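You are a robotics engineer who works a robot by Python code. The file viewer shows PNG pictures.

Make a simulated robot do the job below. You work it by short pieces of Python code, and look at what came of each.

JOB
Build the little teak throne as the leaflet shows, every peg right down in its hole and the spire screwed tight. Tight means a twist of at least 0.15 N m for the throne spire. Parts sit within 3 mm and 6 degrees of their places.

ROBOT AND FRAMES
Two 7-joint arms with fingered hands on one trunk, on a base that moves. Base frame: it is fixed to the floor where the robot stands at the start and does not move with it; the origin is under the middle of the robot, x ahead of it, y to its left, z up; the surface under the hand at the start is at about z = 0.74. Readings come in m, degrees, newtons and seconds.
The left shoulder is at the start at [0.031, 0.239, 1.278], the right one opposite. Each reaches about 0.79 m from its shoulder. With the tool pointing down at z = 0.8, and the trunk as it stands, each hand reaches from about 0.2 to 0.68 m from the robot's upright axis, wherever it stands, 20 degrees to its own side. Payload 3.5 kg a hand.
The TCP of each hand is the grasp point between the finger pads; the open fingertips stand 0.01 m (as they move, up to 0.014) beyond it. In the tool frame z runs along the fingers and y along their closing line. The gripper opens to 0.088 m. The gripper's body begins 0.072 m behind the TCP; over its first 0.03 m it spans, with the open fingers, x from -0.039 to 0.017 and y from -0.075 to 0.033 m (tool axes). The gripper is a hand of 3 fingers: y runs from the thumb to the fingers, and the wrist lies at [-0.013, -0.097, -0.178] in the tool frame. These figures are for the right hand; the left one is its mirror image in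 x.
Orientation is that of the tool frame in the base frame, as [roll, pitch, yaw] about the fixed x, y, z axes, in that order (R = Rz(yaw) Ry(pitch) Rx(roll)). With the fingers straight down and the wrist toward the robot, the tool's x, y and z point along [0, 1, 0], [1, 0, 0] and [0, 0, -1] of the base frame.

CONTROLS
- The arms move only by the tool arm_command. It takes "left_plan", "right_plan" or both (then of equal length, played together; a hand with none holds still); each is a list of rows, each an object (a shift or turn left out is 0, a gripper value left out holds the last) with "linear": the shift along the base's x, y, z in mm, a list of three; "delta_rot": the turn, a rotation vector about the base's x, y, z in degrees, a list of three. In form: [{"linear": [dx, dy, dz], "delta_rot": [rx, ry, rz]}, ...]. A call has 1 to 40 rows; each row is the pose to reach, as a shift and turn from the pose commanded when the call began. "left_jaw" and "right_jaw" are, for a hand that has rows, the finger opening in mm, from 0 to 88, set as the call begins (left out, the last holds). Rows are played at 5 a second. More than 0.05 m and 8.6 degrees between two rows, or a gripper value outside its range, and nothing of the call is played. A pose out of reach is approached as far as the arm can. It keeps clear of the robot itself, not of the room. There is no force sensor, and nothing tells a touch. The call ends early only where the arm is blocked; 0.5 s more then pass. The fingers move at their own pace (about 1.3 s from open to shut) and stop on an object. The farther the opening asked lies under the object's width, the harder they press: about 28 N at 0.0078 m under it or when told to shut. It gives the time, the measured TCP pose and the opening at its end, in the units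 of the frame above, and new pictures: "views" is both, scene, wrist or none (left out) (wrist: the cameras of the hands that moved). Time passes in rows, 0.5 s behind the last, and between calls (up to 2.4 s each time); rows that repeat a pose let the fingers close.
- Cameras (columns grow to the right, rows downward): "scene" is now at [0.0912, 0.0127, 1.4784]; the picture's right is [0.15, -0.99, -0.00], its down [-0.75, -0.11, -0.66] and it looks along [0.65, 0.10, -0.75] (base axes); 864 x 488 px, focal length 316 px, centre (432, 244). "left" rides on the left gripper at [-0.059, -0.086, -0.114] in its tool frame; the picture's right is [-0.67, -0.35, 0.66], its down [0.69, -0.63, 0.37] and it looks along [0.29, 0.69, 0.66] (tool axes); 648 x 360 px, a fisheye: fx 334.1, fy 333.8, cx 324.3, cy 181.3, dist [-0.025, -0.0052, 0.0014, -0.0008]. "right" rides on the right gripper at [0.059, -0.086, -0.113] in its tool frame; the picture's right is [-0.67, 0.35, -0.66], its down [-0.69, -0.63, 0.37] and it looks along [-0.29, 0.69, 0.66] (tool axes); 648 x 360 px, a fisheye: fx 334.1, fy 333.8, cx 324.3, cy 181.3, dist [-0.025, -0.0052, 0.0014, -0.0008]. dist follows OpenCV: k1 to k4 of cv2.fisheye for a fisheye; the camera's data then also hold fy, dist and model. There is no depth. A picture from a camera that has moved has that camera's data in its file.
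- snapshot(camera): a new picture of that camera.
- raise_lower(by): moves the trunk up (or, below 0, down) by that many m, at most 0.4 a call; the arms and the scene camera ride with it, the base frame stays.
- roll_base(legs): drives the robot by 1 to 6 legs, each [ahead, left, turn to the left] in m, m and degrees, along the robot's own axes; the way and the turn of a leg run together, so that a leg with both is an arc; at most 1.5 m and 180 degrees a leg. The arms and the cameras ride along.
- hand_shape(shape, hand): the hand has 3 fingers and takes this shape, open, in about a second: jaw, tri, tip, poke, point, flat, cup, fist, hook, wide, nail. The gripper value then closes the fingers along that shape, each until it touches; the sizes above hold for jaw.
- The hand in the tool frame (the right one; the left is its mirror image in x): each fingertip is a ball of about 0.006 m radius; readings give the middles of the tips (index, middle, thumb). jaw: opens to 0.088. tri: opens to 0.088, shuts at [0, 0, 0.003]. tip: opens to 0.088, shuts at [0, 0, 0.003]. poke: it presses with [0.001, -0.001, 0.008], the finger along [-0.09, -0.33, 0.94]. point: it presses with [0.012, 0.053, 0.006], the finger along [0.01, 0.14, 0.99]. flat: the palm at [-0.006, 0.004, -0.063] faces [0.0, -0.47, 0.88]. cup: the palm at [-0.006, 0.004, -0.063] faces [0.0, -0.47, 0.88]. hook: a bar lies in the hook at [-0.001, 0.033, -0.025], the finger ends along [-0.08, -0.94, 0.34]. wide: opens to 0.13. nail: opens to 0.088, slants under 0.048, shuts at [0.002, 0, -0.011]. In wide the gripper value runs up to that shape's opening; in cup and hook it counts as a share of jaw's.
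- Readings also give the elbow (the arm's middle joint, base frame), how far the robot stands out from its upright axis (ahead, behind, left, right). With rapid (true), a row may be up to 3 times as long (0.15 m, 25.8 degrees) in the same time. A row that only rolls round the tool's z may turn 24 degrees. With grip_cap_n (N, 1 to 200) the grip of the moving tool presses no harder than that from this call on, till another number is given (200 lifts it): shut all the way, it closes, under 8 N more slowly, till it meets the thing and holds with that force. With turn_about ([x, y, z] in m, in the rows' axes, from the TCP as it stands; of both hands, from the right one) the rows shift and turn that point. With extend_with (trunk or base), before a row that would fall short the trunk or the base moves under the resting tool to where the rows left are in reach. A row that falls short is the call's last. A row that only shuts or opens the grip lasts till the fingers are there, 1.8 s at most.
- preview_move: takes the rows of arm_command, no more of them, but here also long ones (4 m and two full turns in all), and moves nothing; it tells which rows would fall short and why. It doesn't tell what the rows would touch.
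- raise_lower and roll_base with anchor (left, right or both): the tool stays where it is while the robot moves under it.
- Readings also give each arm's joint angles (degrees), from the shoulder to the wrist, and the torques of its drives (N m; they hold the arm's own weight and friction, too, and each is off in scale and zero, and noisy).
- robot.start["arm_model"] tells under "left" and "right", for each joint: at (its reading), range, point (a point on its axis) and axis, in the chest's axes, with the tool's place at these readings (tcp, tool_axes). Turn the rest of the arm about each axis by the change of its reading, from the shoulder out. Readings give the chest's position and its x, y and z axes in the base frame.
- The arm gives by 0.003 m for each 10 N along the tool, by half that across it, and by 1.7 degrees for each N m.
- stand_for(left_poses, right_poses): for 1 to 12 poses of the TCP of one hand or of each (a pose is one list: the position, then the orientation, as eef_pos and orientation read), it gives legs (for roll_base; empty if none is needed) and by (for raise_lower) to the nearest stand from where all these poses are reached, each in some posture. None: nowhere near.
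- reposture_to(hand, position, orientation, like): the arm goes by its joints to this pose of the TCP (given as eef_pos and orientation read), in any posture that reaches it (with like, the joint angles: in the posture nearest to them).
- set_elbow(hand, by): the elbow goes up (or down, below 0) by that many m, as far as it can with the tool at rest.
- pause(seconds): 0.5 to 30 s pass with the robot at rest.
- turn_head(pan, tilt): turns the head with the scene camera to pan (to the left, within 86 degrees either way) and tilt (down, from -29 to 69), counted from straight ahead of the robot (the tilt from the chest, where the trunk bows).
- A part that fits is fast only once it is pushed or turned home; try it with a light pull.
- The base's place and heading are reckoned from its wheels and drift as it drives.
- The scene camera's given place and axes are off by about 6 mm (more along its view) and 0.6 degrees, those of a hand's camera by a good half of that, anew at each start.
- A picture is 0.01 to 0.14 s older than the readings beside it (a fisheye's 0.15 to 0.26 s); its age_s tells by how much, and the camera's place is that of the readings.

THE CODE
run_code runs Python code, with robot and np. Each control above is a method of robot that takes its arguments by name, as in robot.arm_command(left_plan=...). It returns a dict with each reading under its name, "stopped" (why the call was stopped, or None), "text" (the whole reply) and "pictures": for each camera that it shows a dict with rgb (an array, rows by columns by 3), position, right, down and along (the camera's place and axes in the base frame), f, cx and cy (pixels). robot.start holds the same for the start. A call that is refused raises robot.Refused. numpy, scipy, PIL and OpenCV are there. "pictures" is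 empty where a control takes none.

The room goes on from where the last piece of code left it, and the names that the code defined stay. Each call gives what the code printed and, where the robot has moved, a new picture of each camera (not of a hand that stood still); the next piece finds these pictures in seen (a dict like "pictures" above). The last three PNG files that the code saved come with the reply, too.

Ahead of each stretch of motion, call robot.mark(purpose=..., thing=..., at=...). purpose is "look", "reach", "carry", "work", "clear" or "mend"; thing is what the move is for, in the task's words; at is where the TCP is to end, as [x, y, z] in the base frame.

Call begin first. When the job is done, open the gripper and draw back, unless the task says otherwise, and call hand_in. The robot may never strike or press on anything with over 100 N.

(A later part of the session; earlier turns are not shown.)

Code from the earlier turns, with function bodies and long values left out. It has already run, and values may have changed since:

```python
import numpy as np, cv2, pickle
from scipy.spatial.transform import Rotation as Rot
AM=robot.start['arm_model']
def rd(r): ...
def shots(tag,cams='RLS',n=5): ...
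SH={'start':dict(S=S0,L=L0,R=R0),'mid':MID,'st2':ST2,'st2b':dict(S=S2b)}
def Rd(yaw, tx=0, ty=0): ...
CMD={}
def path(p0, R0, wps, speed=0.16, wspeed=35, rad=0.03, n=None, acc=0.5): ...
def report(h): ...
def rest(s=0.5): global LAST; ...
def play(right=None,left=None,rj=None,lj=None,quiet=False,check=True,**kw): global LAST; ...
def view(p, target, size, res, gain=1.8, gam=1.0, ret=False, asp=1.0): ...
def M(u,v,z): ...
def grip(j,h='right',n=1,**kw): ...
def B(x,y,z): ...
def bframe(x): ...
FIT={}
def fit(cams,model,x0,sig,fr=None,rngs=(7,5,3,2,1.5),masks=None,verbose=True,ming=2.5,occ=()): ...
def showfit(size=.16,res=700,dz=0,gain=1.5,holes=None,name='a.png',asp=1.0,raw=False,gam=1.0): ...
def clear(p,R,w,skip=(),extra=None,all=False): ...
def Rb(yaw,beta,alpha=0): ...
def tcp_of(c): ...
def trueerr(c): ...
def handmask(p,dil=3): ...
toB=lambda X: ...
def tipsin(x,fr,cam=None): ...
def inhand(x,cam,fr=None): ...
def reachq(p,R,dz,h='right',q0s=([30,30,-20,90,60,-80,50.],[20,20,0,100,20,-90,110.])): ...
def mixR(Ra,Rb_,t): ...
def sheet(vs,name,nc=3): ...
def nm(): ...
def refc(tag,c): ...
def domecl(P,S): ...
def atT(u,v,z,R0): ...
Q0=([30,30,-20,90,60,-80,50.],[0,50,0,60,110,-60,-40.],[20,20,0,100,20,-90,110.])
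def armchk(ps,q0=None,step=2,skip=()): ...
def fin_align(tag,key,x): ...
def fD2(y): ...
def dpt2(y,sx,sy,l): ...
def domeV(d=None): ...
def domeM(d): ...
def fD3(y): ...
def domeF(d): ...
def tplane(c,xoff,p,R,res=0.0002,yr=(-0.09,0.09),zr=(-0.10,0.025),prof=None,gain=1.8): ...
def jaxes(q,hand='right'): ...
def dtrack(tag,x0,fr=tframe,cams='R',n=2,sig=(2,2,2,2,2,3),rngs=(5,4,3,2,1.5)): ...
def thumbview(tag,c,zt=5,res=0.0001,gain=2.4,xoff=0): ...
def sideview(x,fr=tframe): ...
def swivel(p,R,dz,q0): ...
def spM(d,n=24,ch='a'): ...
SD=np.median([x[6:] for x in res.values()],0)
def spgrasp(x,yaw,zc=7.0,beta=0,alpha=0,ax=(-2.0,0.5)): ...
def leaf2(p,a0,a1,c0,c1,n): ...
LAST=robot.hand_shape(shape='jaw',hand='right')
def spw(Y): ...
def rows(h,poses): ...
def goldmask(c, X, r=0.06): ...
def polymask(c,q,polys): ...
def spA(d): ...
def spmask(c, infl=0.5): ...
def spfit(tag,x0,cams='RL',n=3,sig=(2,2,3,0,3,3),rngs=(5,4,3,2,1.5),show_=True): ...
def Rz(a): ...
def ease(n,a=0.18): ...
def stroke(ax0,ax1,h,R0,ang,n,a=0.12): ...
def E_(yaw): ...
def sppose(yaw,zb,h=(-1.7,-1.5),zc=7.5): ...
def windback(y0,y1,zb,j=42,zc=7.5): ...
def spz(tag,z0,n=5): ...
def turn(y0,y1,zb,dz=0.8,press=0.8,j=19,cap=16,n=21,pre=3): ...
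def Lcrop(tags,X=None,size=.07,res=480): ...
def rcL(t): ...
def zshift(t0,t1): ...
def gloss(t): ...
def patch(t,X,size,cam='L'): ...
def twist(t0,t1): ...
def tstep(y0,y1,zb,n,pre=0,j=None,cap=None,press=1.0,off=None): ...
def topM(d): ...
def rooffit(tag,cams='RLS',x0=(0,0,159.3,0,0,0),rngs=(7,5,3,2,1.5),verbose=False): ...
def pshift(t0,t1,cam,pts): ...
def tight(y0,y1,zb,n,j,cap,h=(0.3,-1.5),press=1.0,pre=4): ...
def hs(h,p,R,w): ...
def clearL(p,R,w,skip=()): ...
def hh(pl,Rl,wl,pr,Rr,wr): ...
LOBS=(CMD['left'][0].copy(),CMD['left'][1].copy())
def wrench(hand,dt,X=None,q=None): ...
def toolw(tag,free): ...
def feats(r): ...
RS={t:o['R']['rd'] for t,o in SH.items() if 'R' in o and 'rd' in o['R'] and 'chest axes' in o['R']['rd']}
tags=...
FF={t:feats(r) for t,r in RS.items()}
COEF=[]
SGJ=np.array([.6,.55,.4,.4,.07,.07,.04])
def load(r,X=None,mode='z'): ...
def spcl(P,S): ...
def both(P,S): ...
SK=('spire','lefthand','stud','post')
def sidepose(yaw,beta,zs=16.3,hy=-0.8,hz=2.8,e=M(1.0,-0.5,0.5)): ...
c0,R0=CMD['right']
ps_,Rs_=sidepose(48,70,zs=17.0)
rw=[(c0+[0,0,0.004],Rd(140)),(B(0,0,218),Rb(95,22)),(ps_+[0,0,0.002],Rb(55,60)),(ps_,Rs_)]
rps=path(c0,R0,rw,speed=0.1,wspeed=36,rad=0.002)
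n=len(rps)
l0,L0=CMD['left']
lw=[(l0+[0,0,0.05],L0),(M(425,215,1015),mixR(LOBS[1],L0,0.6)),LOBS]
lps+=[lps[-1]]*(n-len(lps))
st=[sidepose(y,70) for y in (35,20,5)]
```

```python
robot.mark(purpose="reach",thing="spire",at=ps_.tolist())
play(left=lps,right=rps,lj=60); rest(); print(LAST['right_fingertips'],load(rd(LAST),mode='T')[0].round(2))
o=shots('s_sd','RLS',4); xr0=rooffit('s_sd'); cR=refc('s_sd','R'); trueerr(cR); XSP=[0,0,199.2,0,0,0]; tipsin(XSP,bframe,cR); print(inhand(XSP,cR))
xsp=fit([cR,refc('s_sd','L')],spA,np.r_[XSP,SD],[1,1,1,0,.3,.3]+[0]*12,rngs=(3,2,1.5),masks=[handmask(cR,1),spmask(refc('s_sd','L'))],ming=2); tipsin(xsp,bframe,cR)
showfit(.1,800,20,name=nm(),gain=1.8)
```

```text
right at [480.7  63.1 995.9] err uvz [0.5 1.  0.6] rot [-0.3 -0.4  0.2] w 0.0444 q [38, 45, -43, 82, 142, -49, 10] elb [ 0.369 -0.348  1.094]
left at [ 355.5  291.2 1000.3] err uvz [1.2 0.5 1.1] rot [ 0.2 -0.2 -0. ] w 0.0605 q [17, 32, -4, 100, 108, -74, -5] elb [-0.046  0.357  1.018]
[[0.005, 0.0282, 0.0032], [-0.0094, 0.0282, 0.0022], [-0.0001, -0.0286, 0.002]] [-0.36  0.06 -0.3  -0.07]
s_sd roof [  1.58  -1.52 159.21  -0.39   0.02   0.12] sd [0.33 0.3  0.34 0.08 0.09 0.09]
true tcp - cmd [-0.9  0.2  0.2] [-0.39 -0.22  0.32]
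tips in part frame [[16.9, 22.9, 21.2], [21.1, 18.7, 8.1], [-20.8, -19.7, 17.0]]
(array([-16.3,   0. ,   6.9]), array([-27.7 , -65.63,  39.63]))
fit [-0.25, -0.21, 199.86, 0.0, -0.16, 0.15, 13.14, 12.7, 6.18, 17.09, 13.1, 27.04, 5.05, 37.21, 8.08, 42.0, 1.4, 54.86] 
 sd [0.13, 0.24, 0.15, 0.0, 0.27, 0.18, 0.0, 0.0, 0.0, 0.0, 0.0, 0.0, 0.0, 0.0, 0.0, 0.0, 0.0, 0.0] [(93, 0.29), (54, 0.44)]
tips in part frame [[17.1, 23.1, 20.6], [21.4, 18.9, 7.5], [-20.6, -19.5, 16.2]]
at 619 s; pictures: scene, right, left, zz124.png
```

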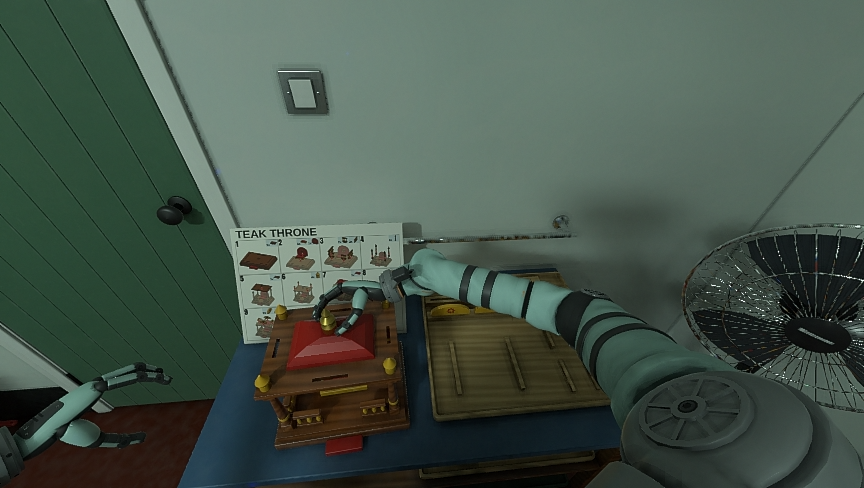

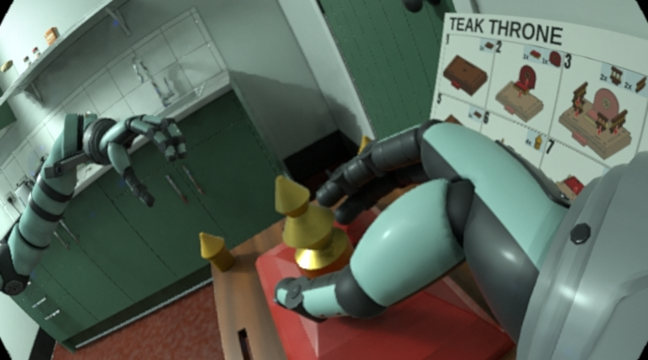

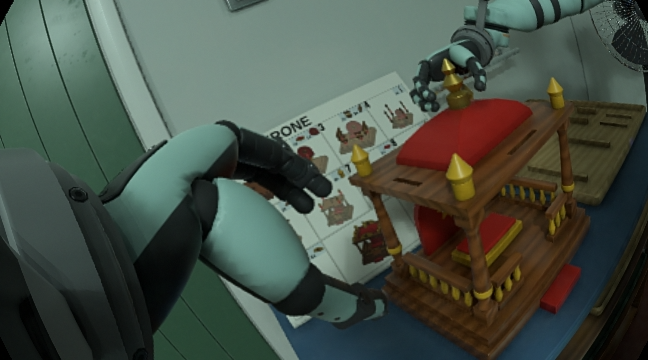

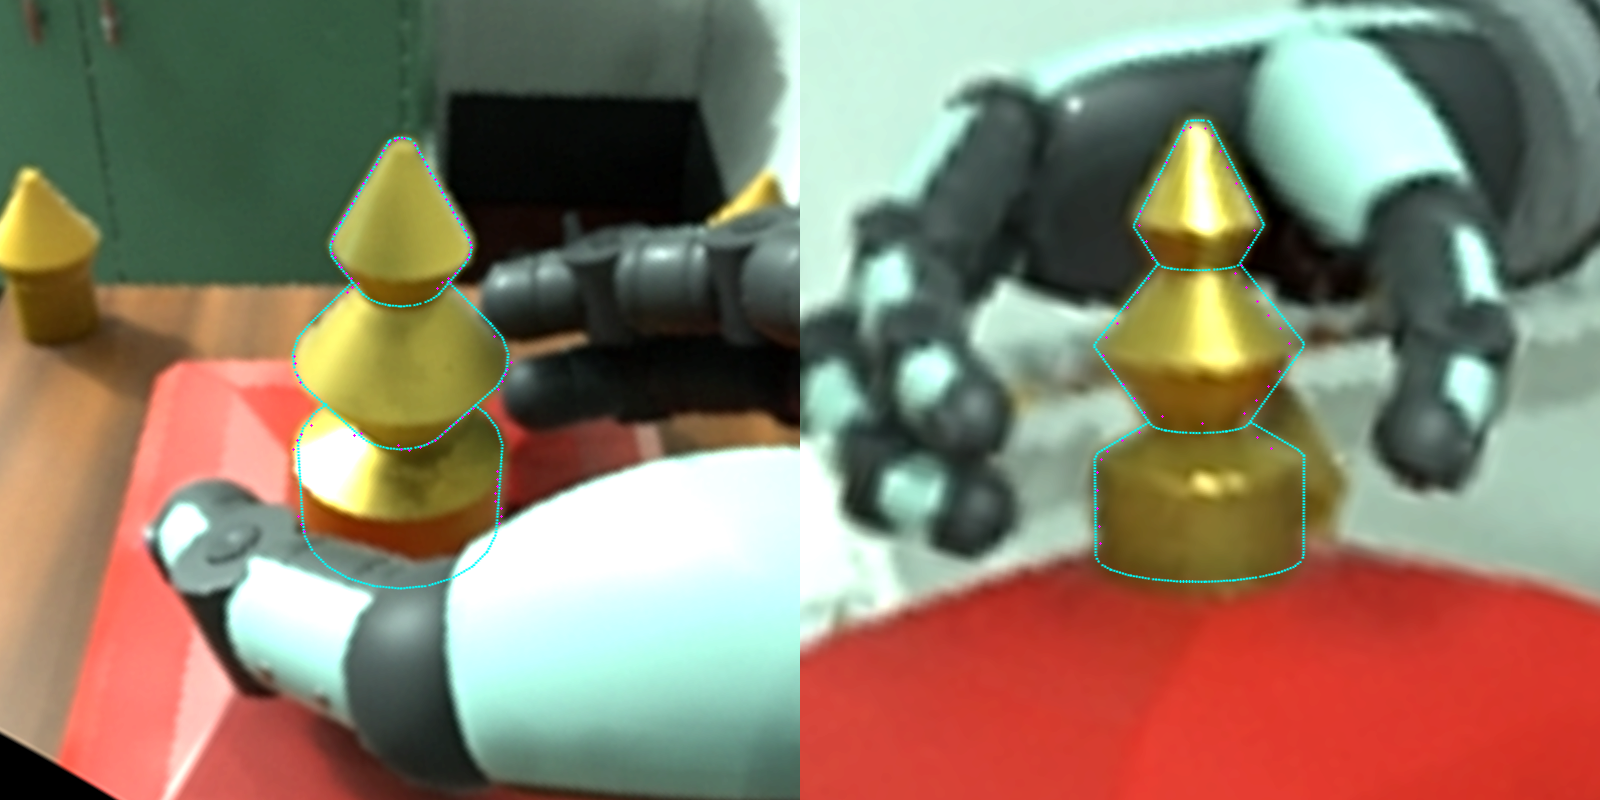

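```python
c0,R0=CMD['right']; fwd=R0[:,2]*[1,1,0]; fwd/=np.linalg.norm(fwd)
pa=c0-0.0007*fwd; hS=cR and (tcp_of(cR)[1].T@(B(xsp[0],xsp[1],216)-tcp_of(cR)[0])); hS=hS+R0.T@(0.0007*fwd); print((hS*1000).round(1))
AX=pa+R0@hS; RS0=R0.copy()
def sidest(angs,dz): return [(AX-Rz(a)@RS0@hS-[0,0,d/1000],Rz(a)@RS0) for a,d in zip(angs,dz)]
ps=[(pa,R0)]*3+sidest((-2,-7,-12),(0.8,1.6,2.0))
robot.mark(purpose="work",thing="spire",at=ps[-1][0].tolist())
play(right=ps,rj=0,grip_cap_n=200)
def sidecheck(tag,x0):
    print(LAST['right_fingertips'],'wrench',[a.round(2) for a in load(rd(LAST),mode='T')[:2]])
    o=shots(tag,'RLS',3); x=rooffit(tag,x0=x0,rngs=(9,7,5,3,2,1.5)); print('rel',(x[:4]-xr0[:4]).round(2)); F_=dict(FIT); cs=FIT['cams']
    p_,R_=bframe(x); xs_=np.r_[toB(p_+R_@[0,0,0.04]),x[3:6]]; tipsin(xs_,bframe,cs[0])
    showfit(.34,640,-40,name=nm(),gain=1.6)
    sheet([view(c,B(x[0],x[1],218),.08,640,gain=1.8,ret=True) for c in cs[:2]],nm(),2); return x
xr=sidecheck('s_u1',(1.5,-1.5,159.8,-2.0,0,0))
```

```text
[-0.3 -0.3  1.7]
right at [481.2  62.  996.2] err uvz [0.7 0.6 2.9] rot [-0.2  0.   0.3] w 0.0158 q [34, 50, -46, 93, 130, -29, 15] elb [ 0.356 -0.377  1.093]
[[0.0051, 0.0087, 0.0025], [-0.0083, 0.0163, 0.0021], [0.0025, -0.0106, 0.0004]] wrench [array([-0.76,  0.3 ,  4.24,  0.06]), array([0.73, 1.38, 0.64, 0.15])]
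s_u1 roof [  2.7   -3.73 159.72  -1.71   0.02   0.03] sd [0.32 0.31 0.34 0.08 0.1  0.09]
rel [ 1.12 -2.21  0.5  -1.32]
tips in part frame [[3.7, 12.0, 18.8], [12.7, 12.3, 6.3], [-10.4, -1.5, 17.2]]
at 621 s; pictures: scene, right, zz125.png, zz126.png
```

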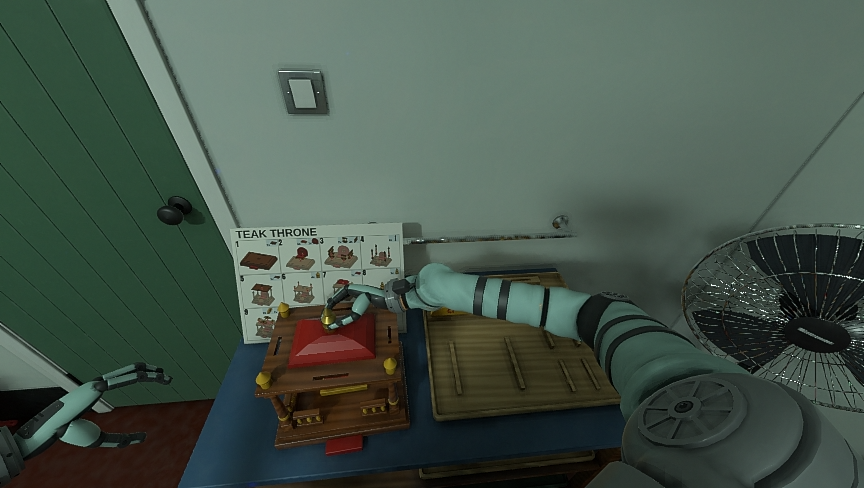

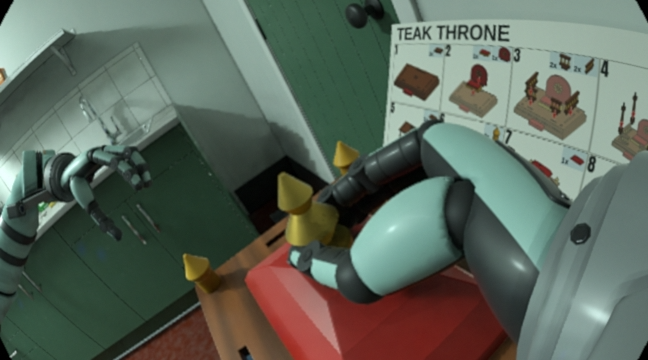

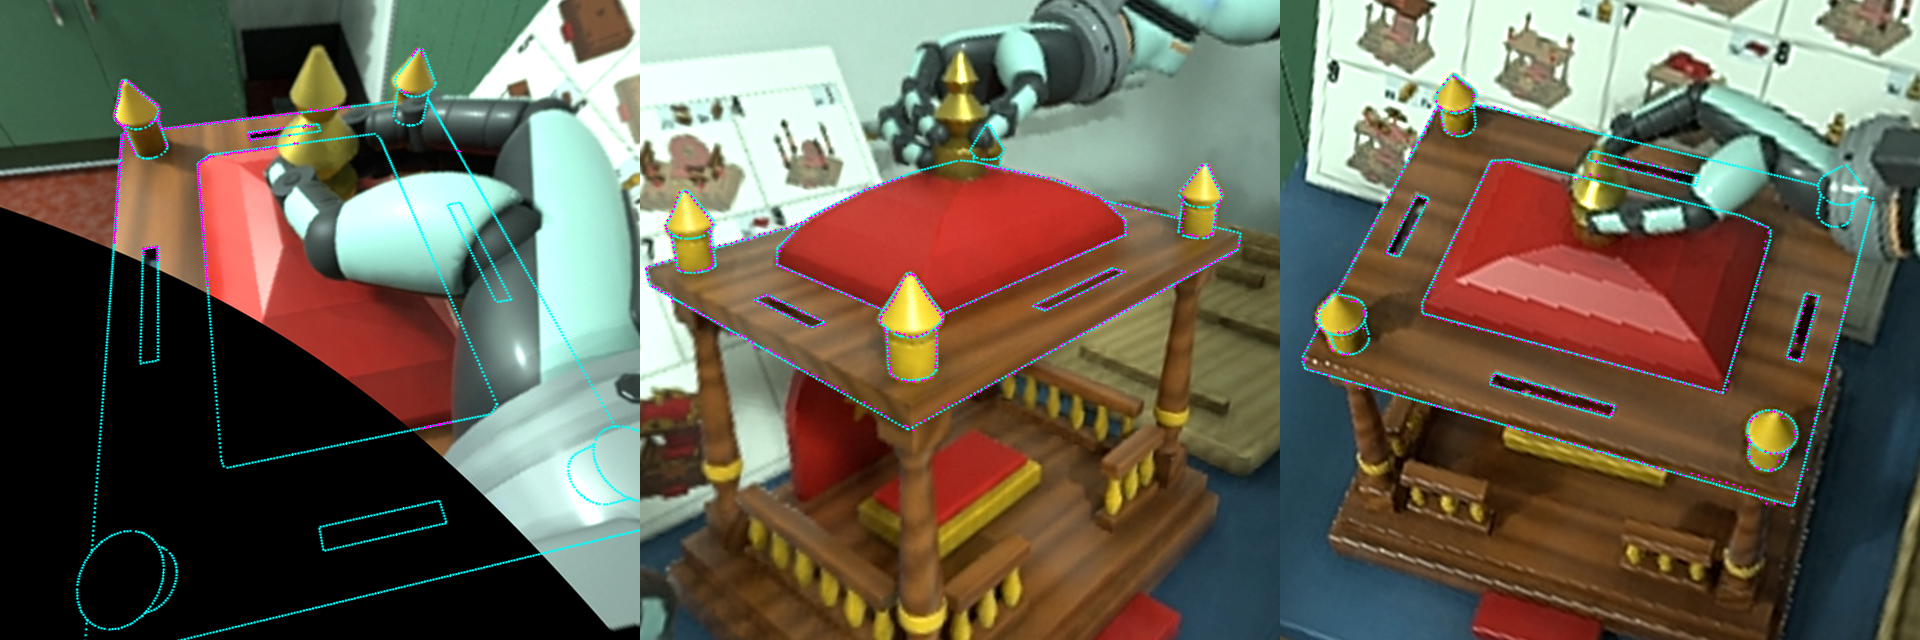

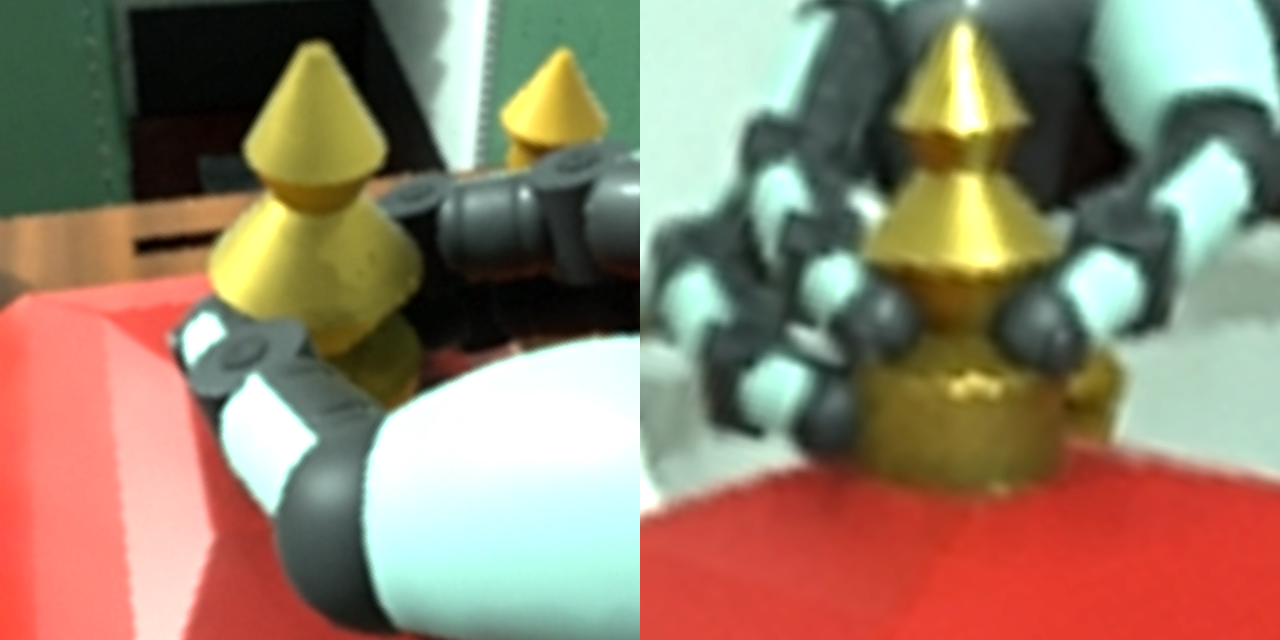

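```python
rest(0.5); report('right')
xr=sidecheck('s_u2',(2.7,-3.7,159.8,-1.5,0,0))
```

```text
right at [481.2  61.7 996.2] err uvz [0.7 0.4 2.9] rot [-0.2  0.   0.3] w 0.0158 q [34, 50, -46, 93, 130, -29, 15] elb [ 0.356 -0.377  1.093]
[[0.0051, 0.0087, 0.0025], [-0.0083, 0.0163, 0.0021], [0.0025, -0.0106, 0.0004]] wrench [array([-0.44, -0.06,  4.09,  0.03]), array([0.73, 1.38, 0.64, 0.15])]
s_u2 roof [  3.13  -3.98 159.75  -1.84   0.11  -0.02] sd [0.32 0.31 0.34 0.08 0.1  0.1 ]
rel [ 1.55 -2.47  0.54 -1.45]
tips in part frame [[3.8, 12.0, 19.2], [12.8, 12.2, 6.7], [-10.3, -1.5, 17.6]]
at 622 s; pictures: scene, zz127.png, zz128.png
```

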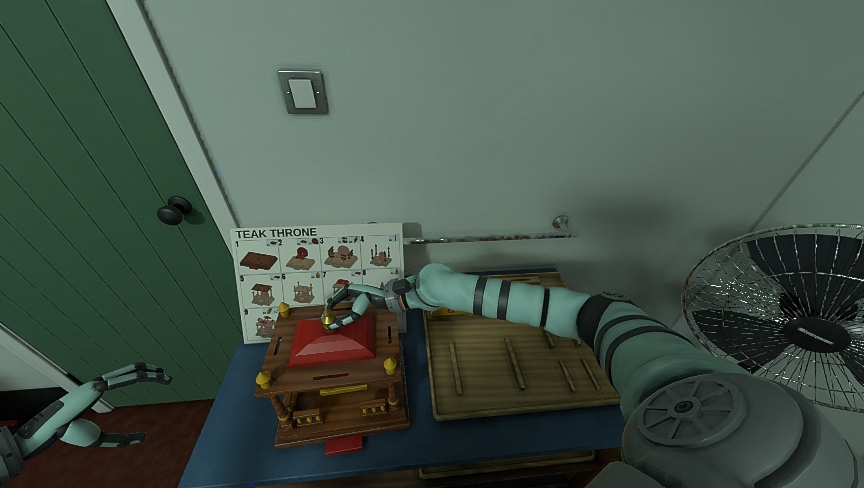

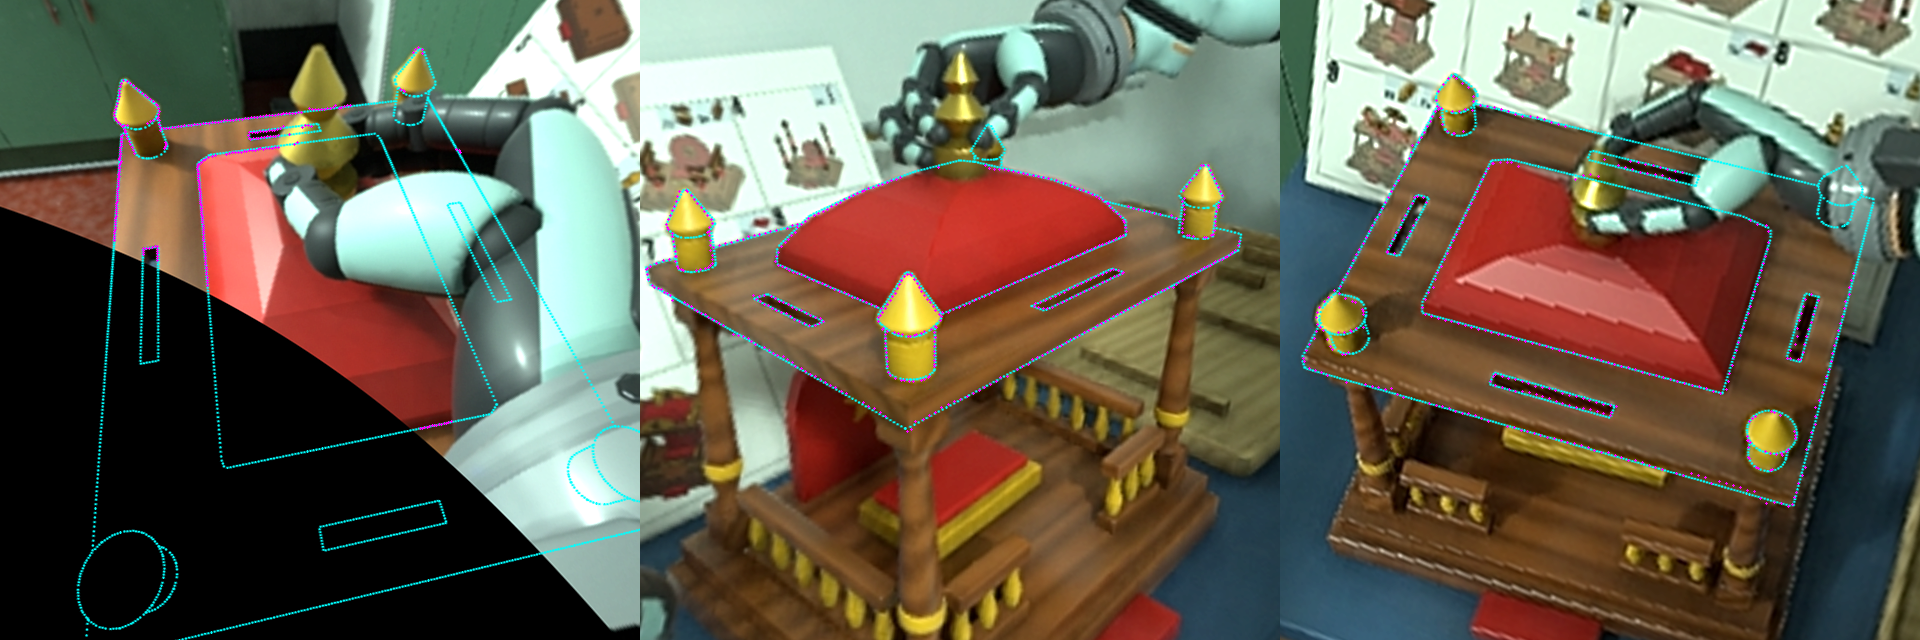

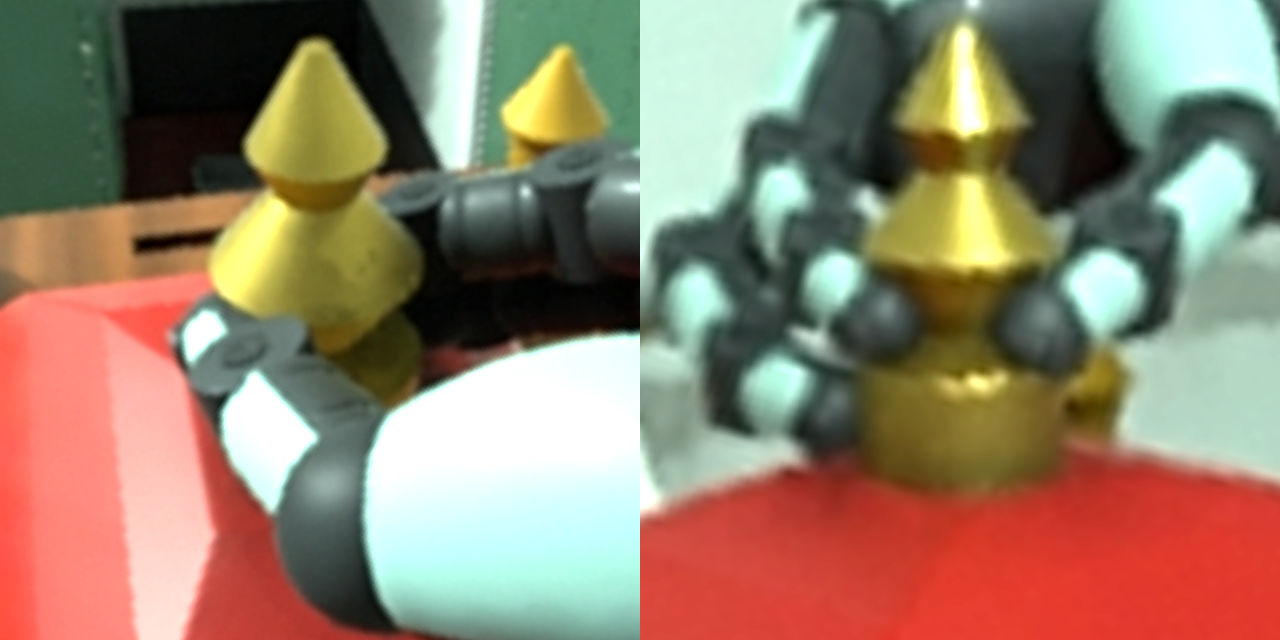

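```python
c0,R0=CMD['right']; pS=B(1.4,-2.4,216)-B(0,0,216)
hS=hS+R0.T@pS; RS0=R0.copy(); AX0=c0+R0@hS
def sidest2(angs,AX0,AX1,hS,R0): 
    return [(AX0+(AX1-AX0)*a/angs[-1]-Rz(a)@R0@hS,Rz(a)@R0) for a in angs]
ps=sidest2((-2,-7,-12),AX0,AX0-pS,hS,R0)
robot.mark(purpose="work",thing="spire",at=ps[-1][0].tolist())
play(right=ps)
xr=sidecheck('s_u3',(1.8,-2,159.8,-2.5,0,0))
```

```text
right at [480.5  64.7 995.4] err uvz [1.2 1.  2.1] rot [0.1 0.4 0.2] w 0.0149 q [44, 59, -67, 103, 115, 4, 26] elb [ 0.383 -0.39   1.146]
[[0.0035, 0.0066, 0.0021], [-0.0075, 0.0155, 0.0036], [0.003, -0.0104, -0.0002]] wrench [array([-0.87,  1.81,  3.56,  0.06]), array([0.68, 1.91, 1.06, 0.14])]
s_u3 roof [  2.77  -3.83 159.6   -1.8    0.18  -0.2 ] sd [0.33 0.31 0.35 0.08 0.1  0.1 ]
rel [ 1.19 -2.31  0.39 -1.4 ]
tips in part frame [[4.5, 10.8, 19.5], [13.5, 12.1, 8.6], [-10.2, 1.9, 20.1]]
at 623 s; pictures: scene, right, zz129.png, zz130.png
```

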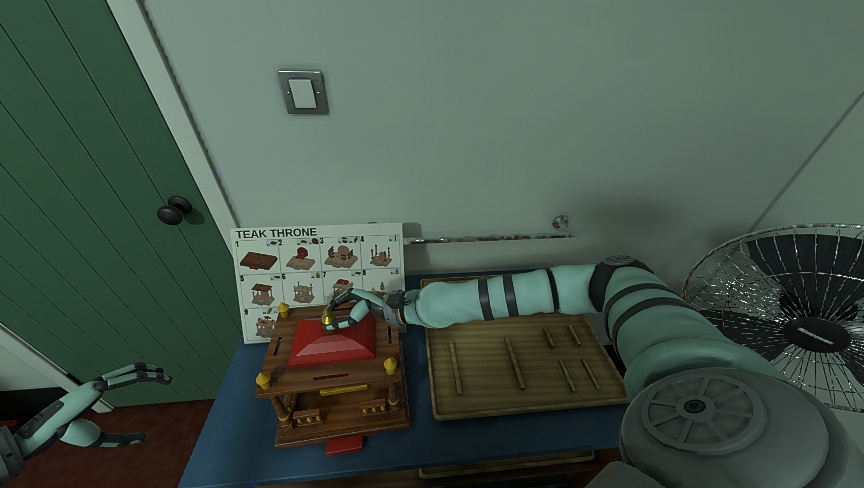

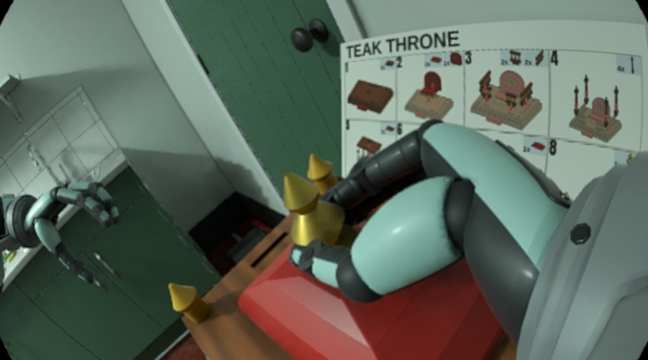

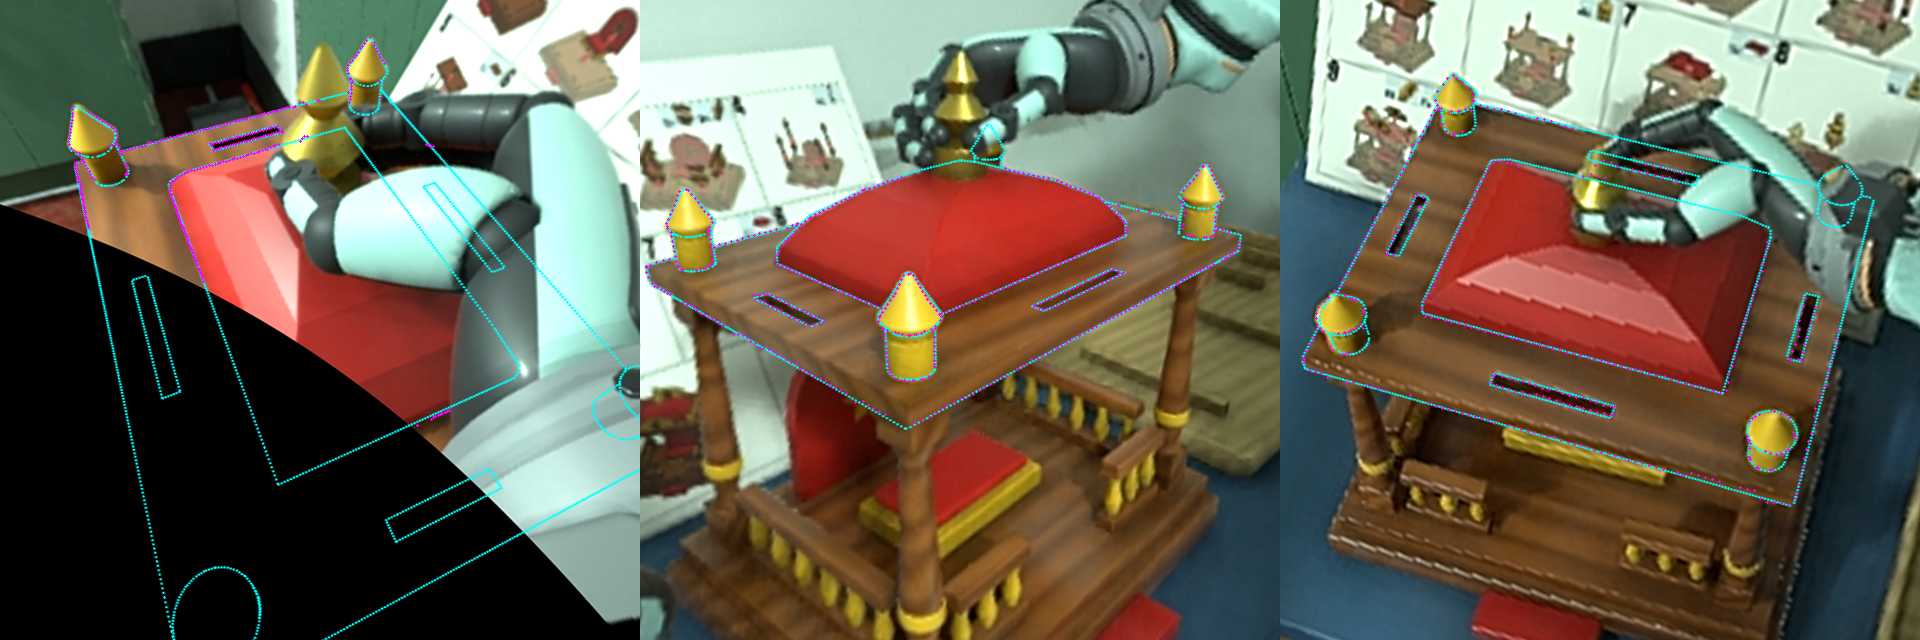

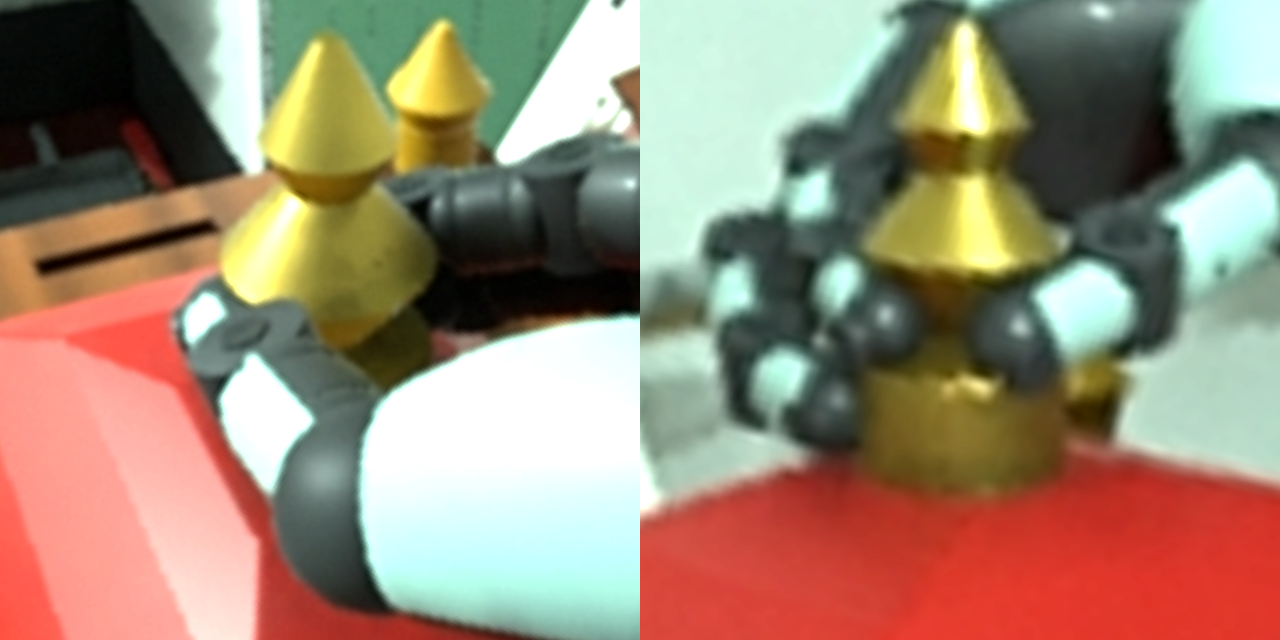

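```python
c0,R0=CMD['right']; Rn=Rb(46,70); fwd=Rn[:,2]*[1,1,0]; fwd/=np.linalg.norm(fwd)
pn=sidepose(46,70,zs=17.0)[0]-0.0019*fwd
robot.mark(purpose="mend",thing="spire",at=pn.tolist())
ps=[(c0+[0,0,0.001],R0)]*2+path(c0+[0,0,0.001],R0,[(pn,Rn)],n=5)
play(right=ps,rj=38); rest(0.6); print(LAST['right_fingertips'])
o=shots('s_sd2','RLS',4); xr0=rooffit('s_sd2'); cR=refc('s_sd2','R'); cL=refc('s_sd2','L')
def fwdtips(cR,cL,x0=XSP,show_=False):
    x=fit([cR,cL],spA,np.r_[x0,SD],[2,2,1,0,.3,.3]+[0]*12,rngs=(4,3,2,1.5),masks=[handmask(cR,1),spmask(cL)],ming=2,verbose=False)
    p_,R_=tcp_of(cR); f=R_[:,2]*[1,1,0]; f/=np.linalg.norm(f); pos=bframe(x)[0]
    T_=[(p_+R_@np.array(t)-pos)*1000 for t in LAST['right_fingertips']]
    print('spire',x[:3].round(2),'tips fwd,side,up',[[round(float(v),1) for v in(t@f,t@R_[:,1],t[2])] for t in T_]); return x
xsp=fwdtips(cR,cL); print(gloss('s_sd'),gloss('s_sd2'))
```

```text
right at [482.1  61.5 996.6] err uvz [0.6 0.8 1.3] rot [-0.5  0.2  0.1] w 0.0388 q [36, 44, -40, 84, 138, -48, 13] elb [ 0.358 -0.353  1.088]
[[0.005, 0.0245, 0.0031], [-0.0088, 0.0252, 0.0028], [0.0002, -0.0253, 0.0022]]
s_sd2 roof [  1.48  -1.63 159.26  -0.54  -0.02   0.16] sd [0.33 0.31 0.34 0.08 0.09 0.09]
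spire [ -0.62   0.09 199.73] tips fwd,side,up [[1.3, 25.2, 20.4], [-3.7, 25.9, 7.5], [-1.0, -24.6, 16.5]]
(np.float64(33.05), np.float64(16.0)) (np.float64(33.0), np.float64(15.98))
at 626 s; pictures: scene, right
```

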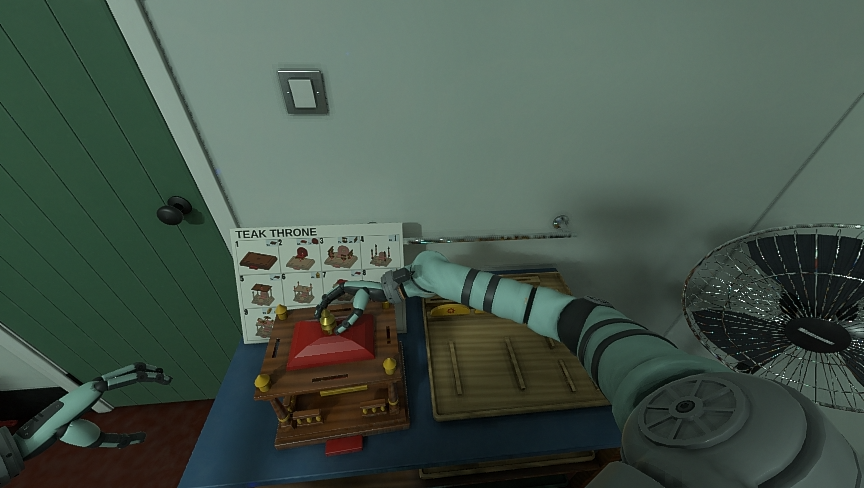

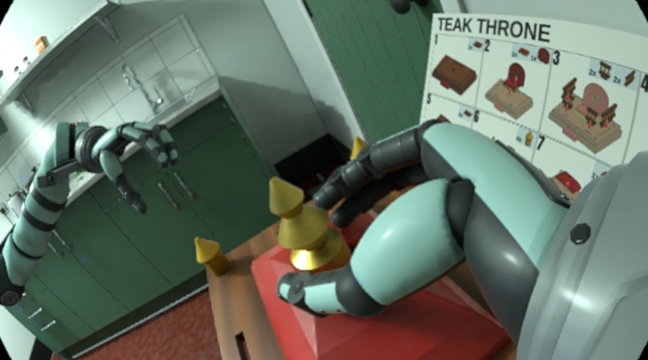

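```python
robot.mark(purpose="reach",thing="spire",at=CMD['right'][0].tolist())
grip(0,grip_cap_n=7); print(LAST['right_fingertips'],load(rd(LAST),mode='T')[0].round(2))
o=shots('s_v0','RLS',3); x=rooffit('s_v0',x0=xr0[:6]); print('rel',(x[:4]-xr0[:4]).round(2)); cR=refc('s_v0','R'); cL=refc('s_v0','L'); xsp=fwdtips(cR,cL)
sheet([view(c,B(0,0,218),.08,640,gain=1.8,ret=True) for c in (cR,cL)],nm(),2)
```

```text
right at [481.9  61.2 996.1] err uvz [0.4 0.6 0.8] rot [-0.4  0.2  0. ] w 0.0224 q [36, 44, -40, 84, 138, -48, 13] elb [ 0.361 -0.353  1.083]
[[0.0053, 0.0109, 0.0033], [-0.01, 0.0169, 0.0035], [-0.0002, -0.0195, 0.0023]] [-0.08  0.02 -0.22 -0.09]
s_v0 roof [  1.62  -1.91 159.13  -0.59  -0.05   0.09] sd [0.33 0.31 0.34 0.08 0.09 0.09]
rel [ 0.13 -0.28 -0.13 -0.05]
spire [  0.02  -0.19 199.3 ] tips fwd,side,up [[1.0, 10.4, 21.6], [-4.1, 16.4, 7.1], [-1.8, -20.0, 16.9]]
at 627 s; pictures: scene, right, zz131.png
```

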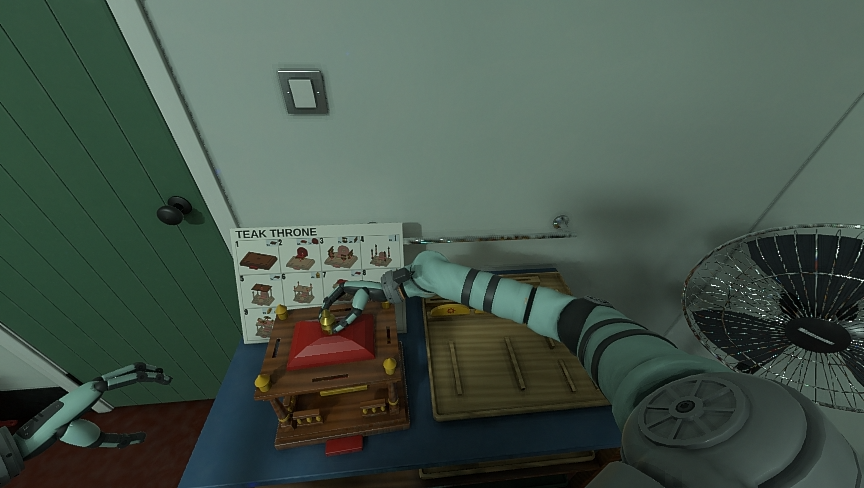

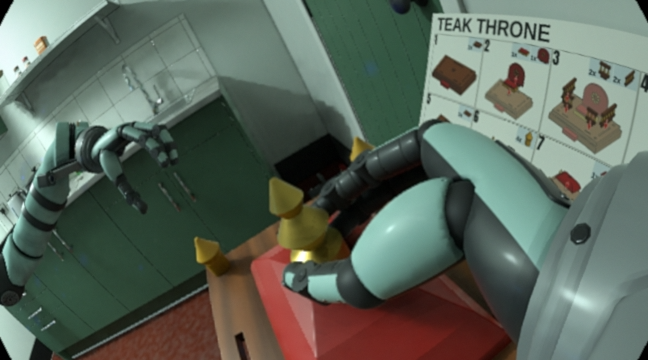

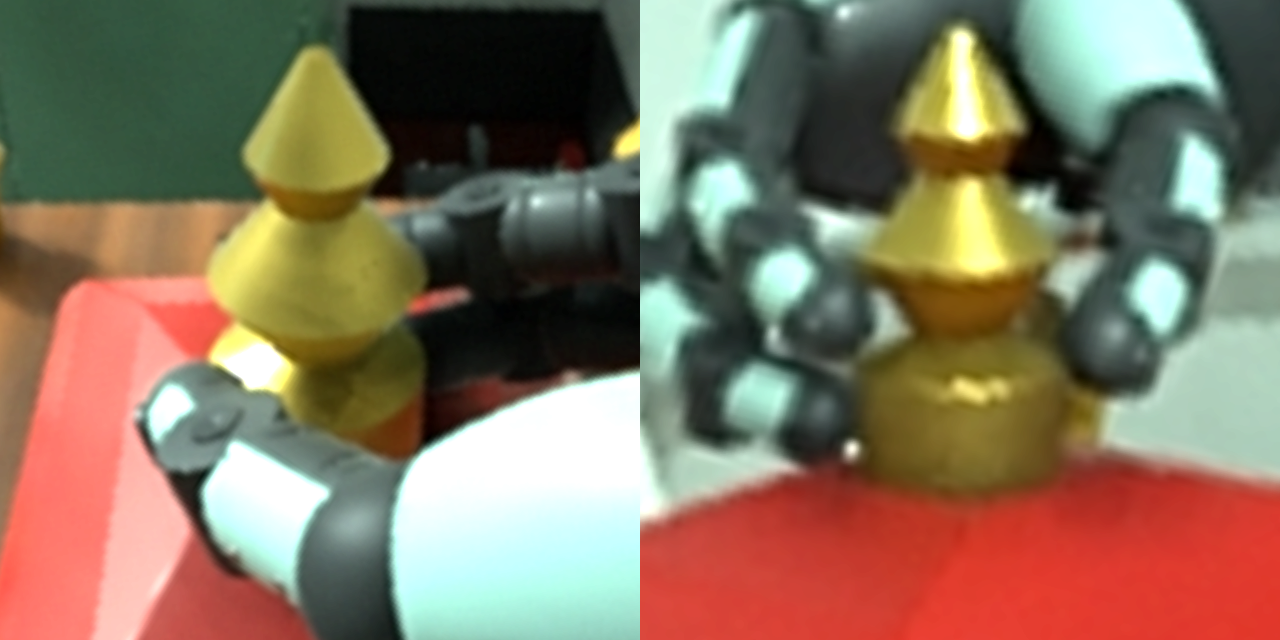

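```python
rest(0.8); print(LAST['right_fingertips'],LAST['right_gripper_width'],load(rd(LAST),mode='T')[0].round(2))
o=shots('s_v1','RLS',3); x=rooffit('s_v1',x0=xr0[:6]); print('rel',(x[:4]-xr0[:4]).round(2)); cR=refc('s_v1','R'); cL=refc('s_v1','L'); xsp=fwdtips(cR,cL)
sheet([view(c,B(0,0,218),.08,640,gain=1.8,ret=True) for c in (cR,cL)],nm(),2)
```

```text
[[0.0054, 0.0117, 0.0038], [-0.01, 0.0169, 0.0035], [-0.0005, -0.0184, 0.0018]] 0.0209 [-0.21 -0.42 -0.2  -0.14]
s_v1 roof [  1.53  -1.84 159.22  -0.58  -0.07   0.15] sd [0.32 0.31 0.34 0.08 0.09 0.09]
rel [ 0.04 -0.21 -0.04 -0.04]
spire [ -0.05  -0.93 199.67] tips fwd,side,up [[2.2, 11.6, 20.7], [-3.4, 16.8, 6.3], [-1.7, -18.5, 16.0]]
at 628 s; pictures: scene, zz132.png
```

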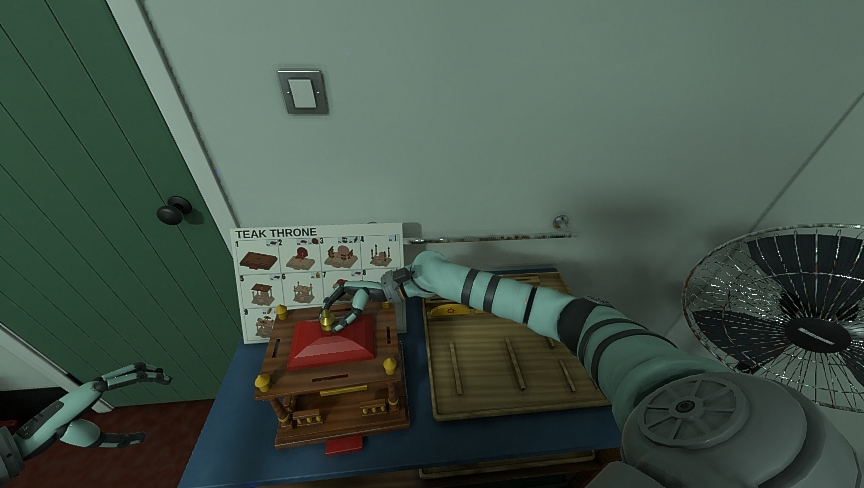

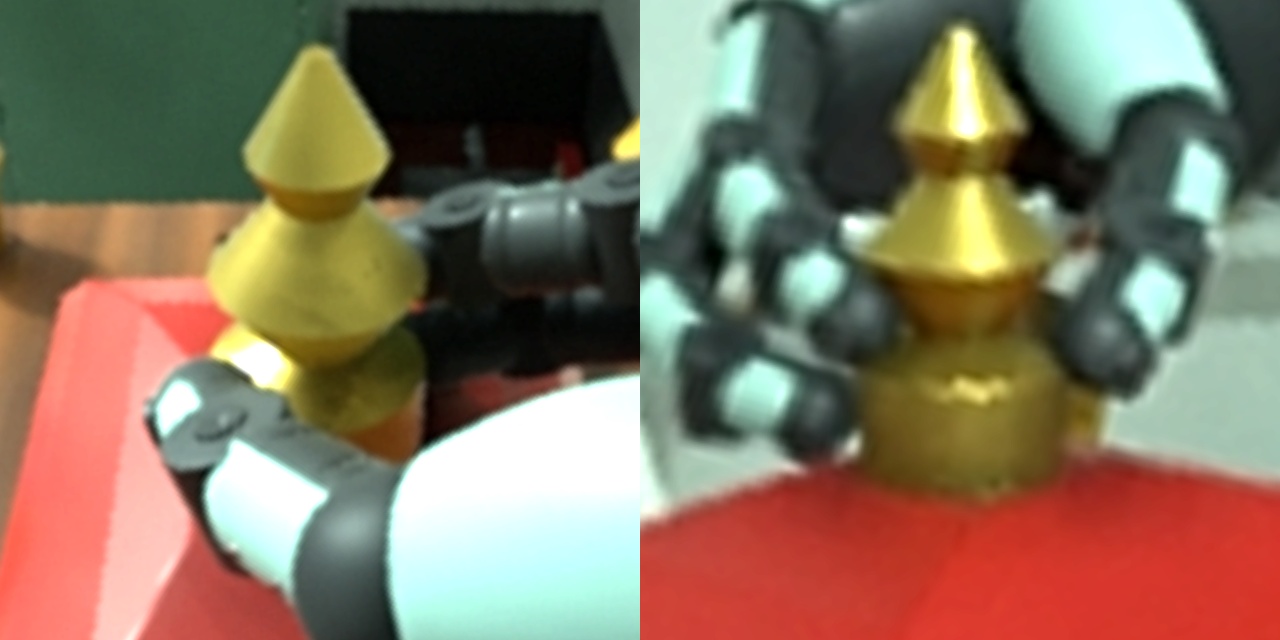

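```python
c0,R0=CMD['right']
play(right=[(c0+[0,0,0.0015],R0)]*4,rj=0,grip_cap_n=14,check=False); print(LAST['right_fingertips'],LAST['right_gripper_width'],load(rd(LAST),mode='T')[0].round(2))
o=shots('s_v2','RLS',3); x=rooffit('s_v2',x0=xr0[:6]); print('rel',(x[:4]-xr0[:4]).round(2)); cR=refc('s_v2','R'); cL=refc('s_v2','L'); xsp=fwdtips(cR,cL)
sheet([view(c,B(0,0,218),.08,640,gain=1.8,ret=True) for c in (cR,cL)],nm(),2)
```

```text
right at [483.   60.1 996.5] err uvz [ 1.5 -0.5 -0.3] rot [-0.6  0.2  0.1] w 0.0172 q [36, 45, -40, 84, 138, -48, 14] elb [ 0.364 -0.353  1.083]
[[0.0053, 0.0104, 0.0032], [-0.0084, 0.0145, 0.0034], [0.0019, -0.014, 0.0025]] 0.0172 [ 0.04 -0.08 -1.93 -0.06]
s_v2 roof [  1.22  -2.79 159.28  -0.6   -0.     0.19] sd [0.33 0.31 0.34 0.08 0.09 0.09]
rel [-0.27 -1.15  0.03 -0.06]
spire [  0.14  -1.76 200.42] tips fwd,side,up [[2.9, 11.6, 21.4], [-1.6, 15.7, 8.4], [1.2, -12.8, 18.7]]
at 629 s; pictures: scene, right, zz133.png
```

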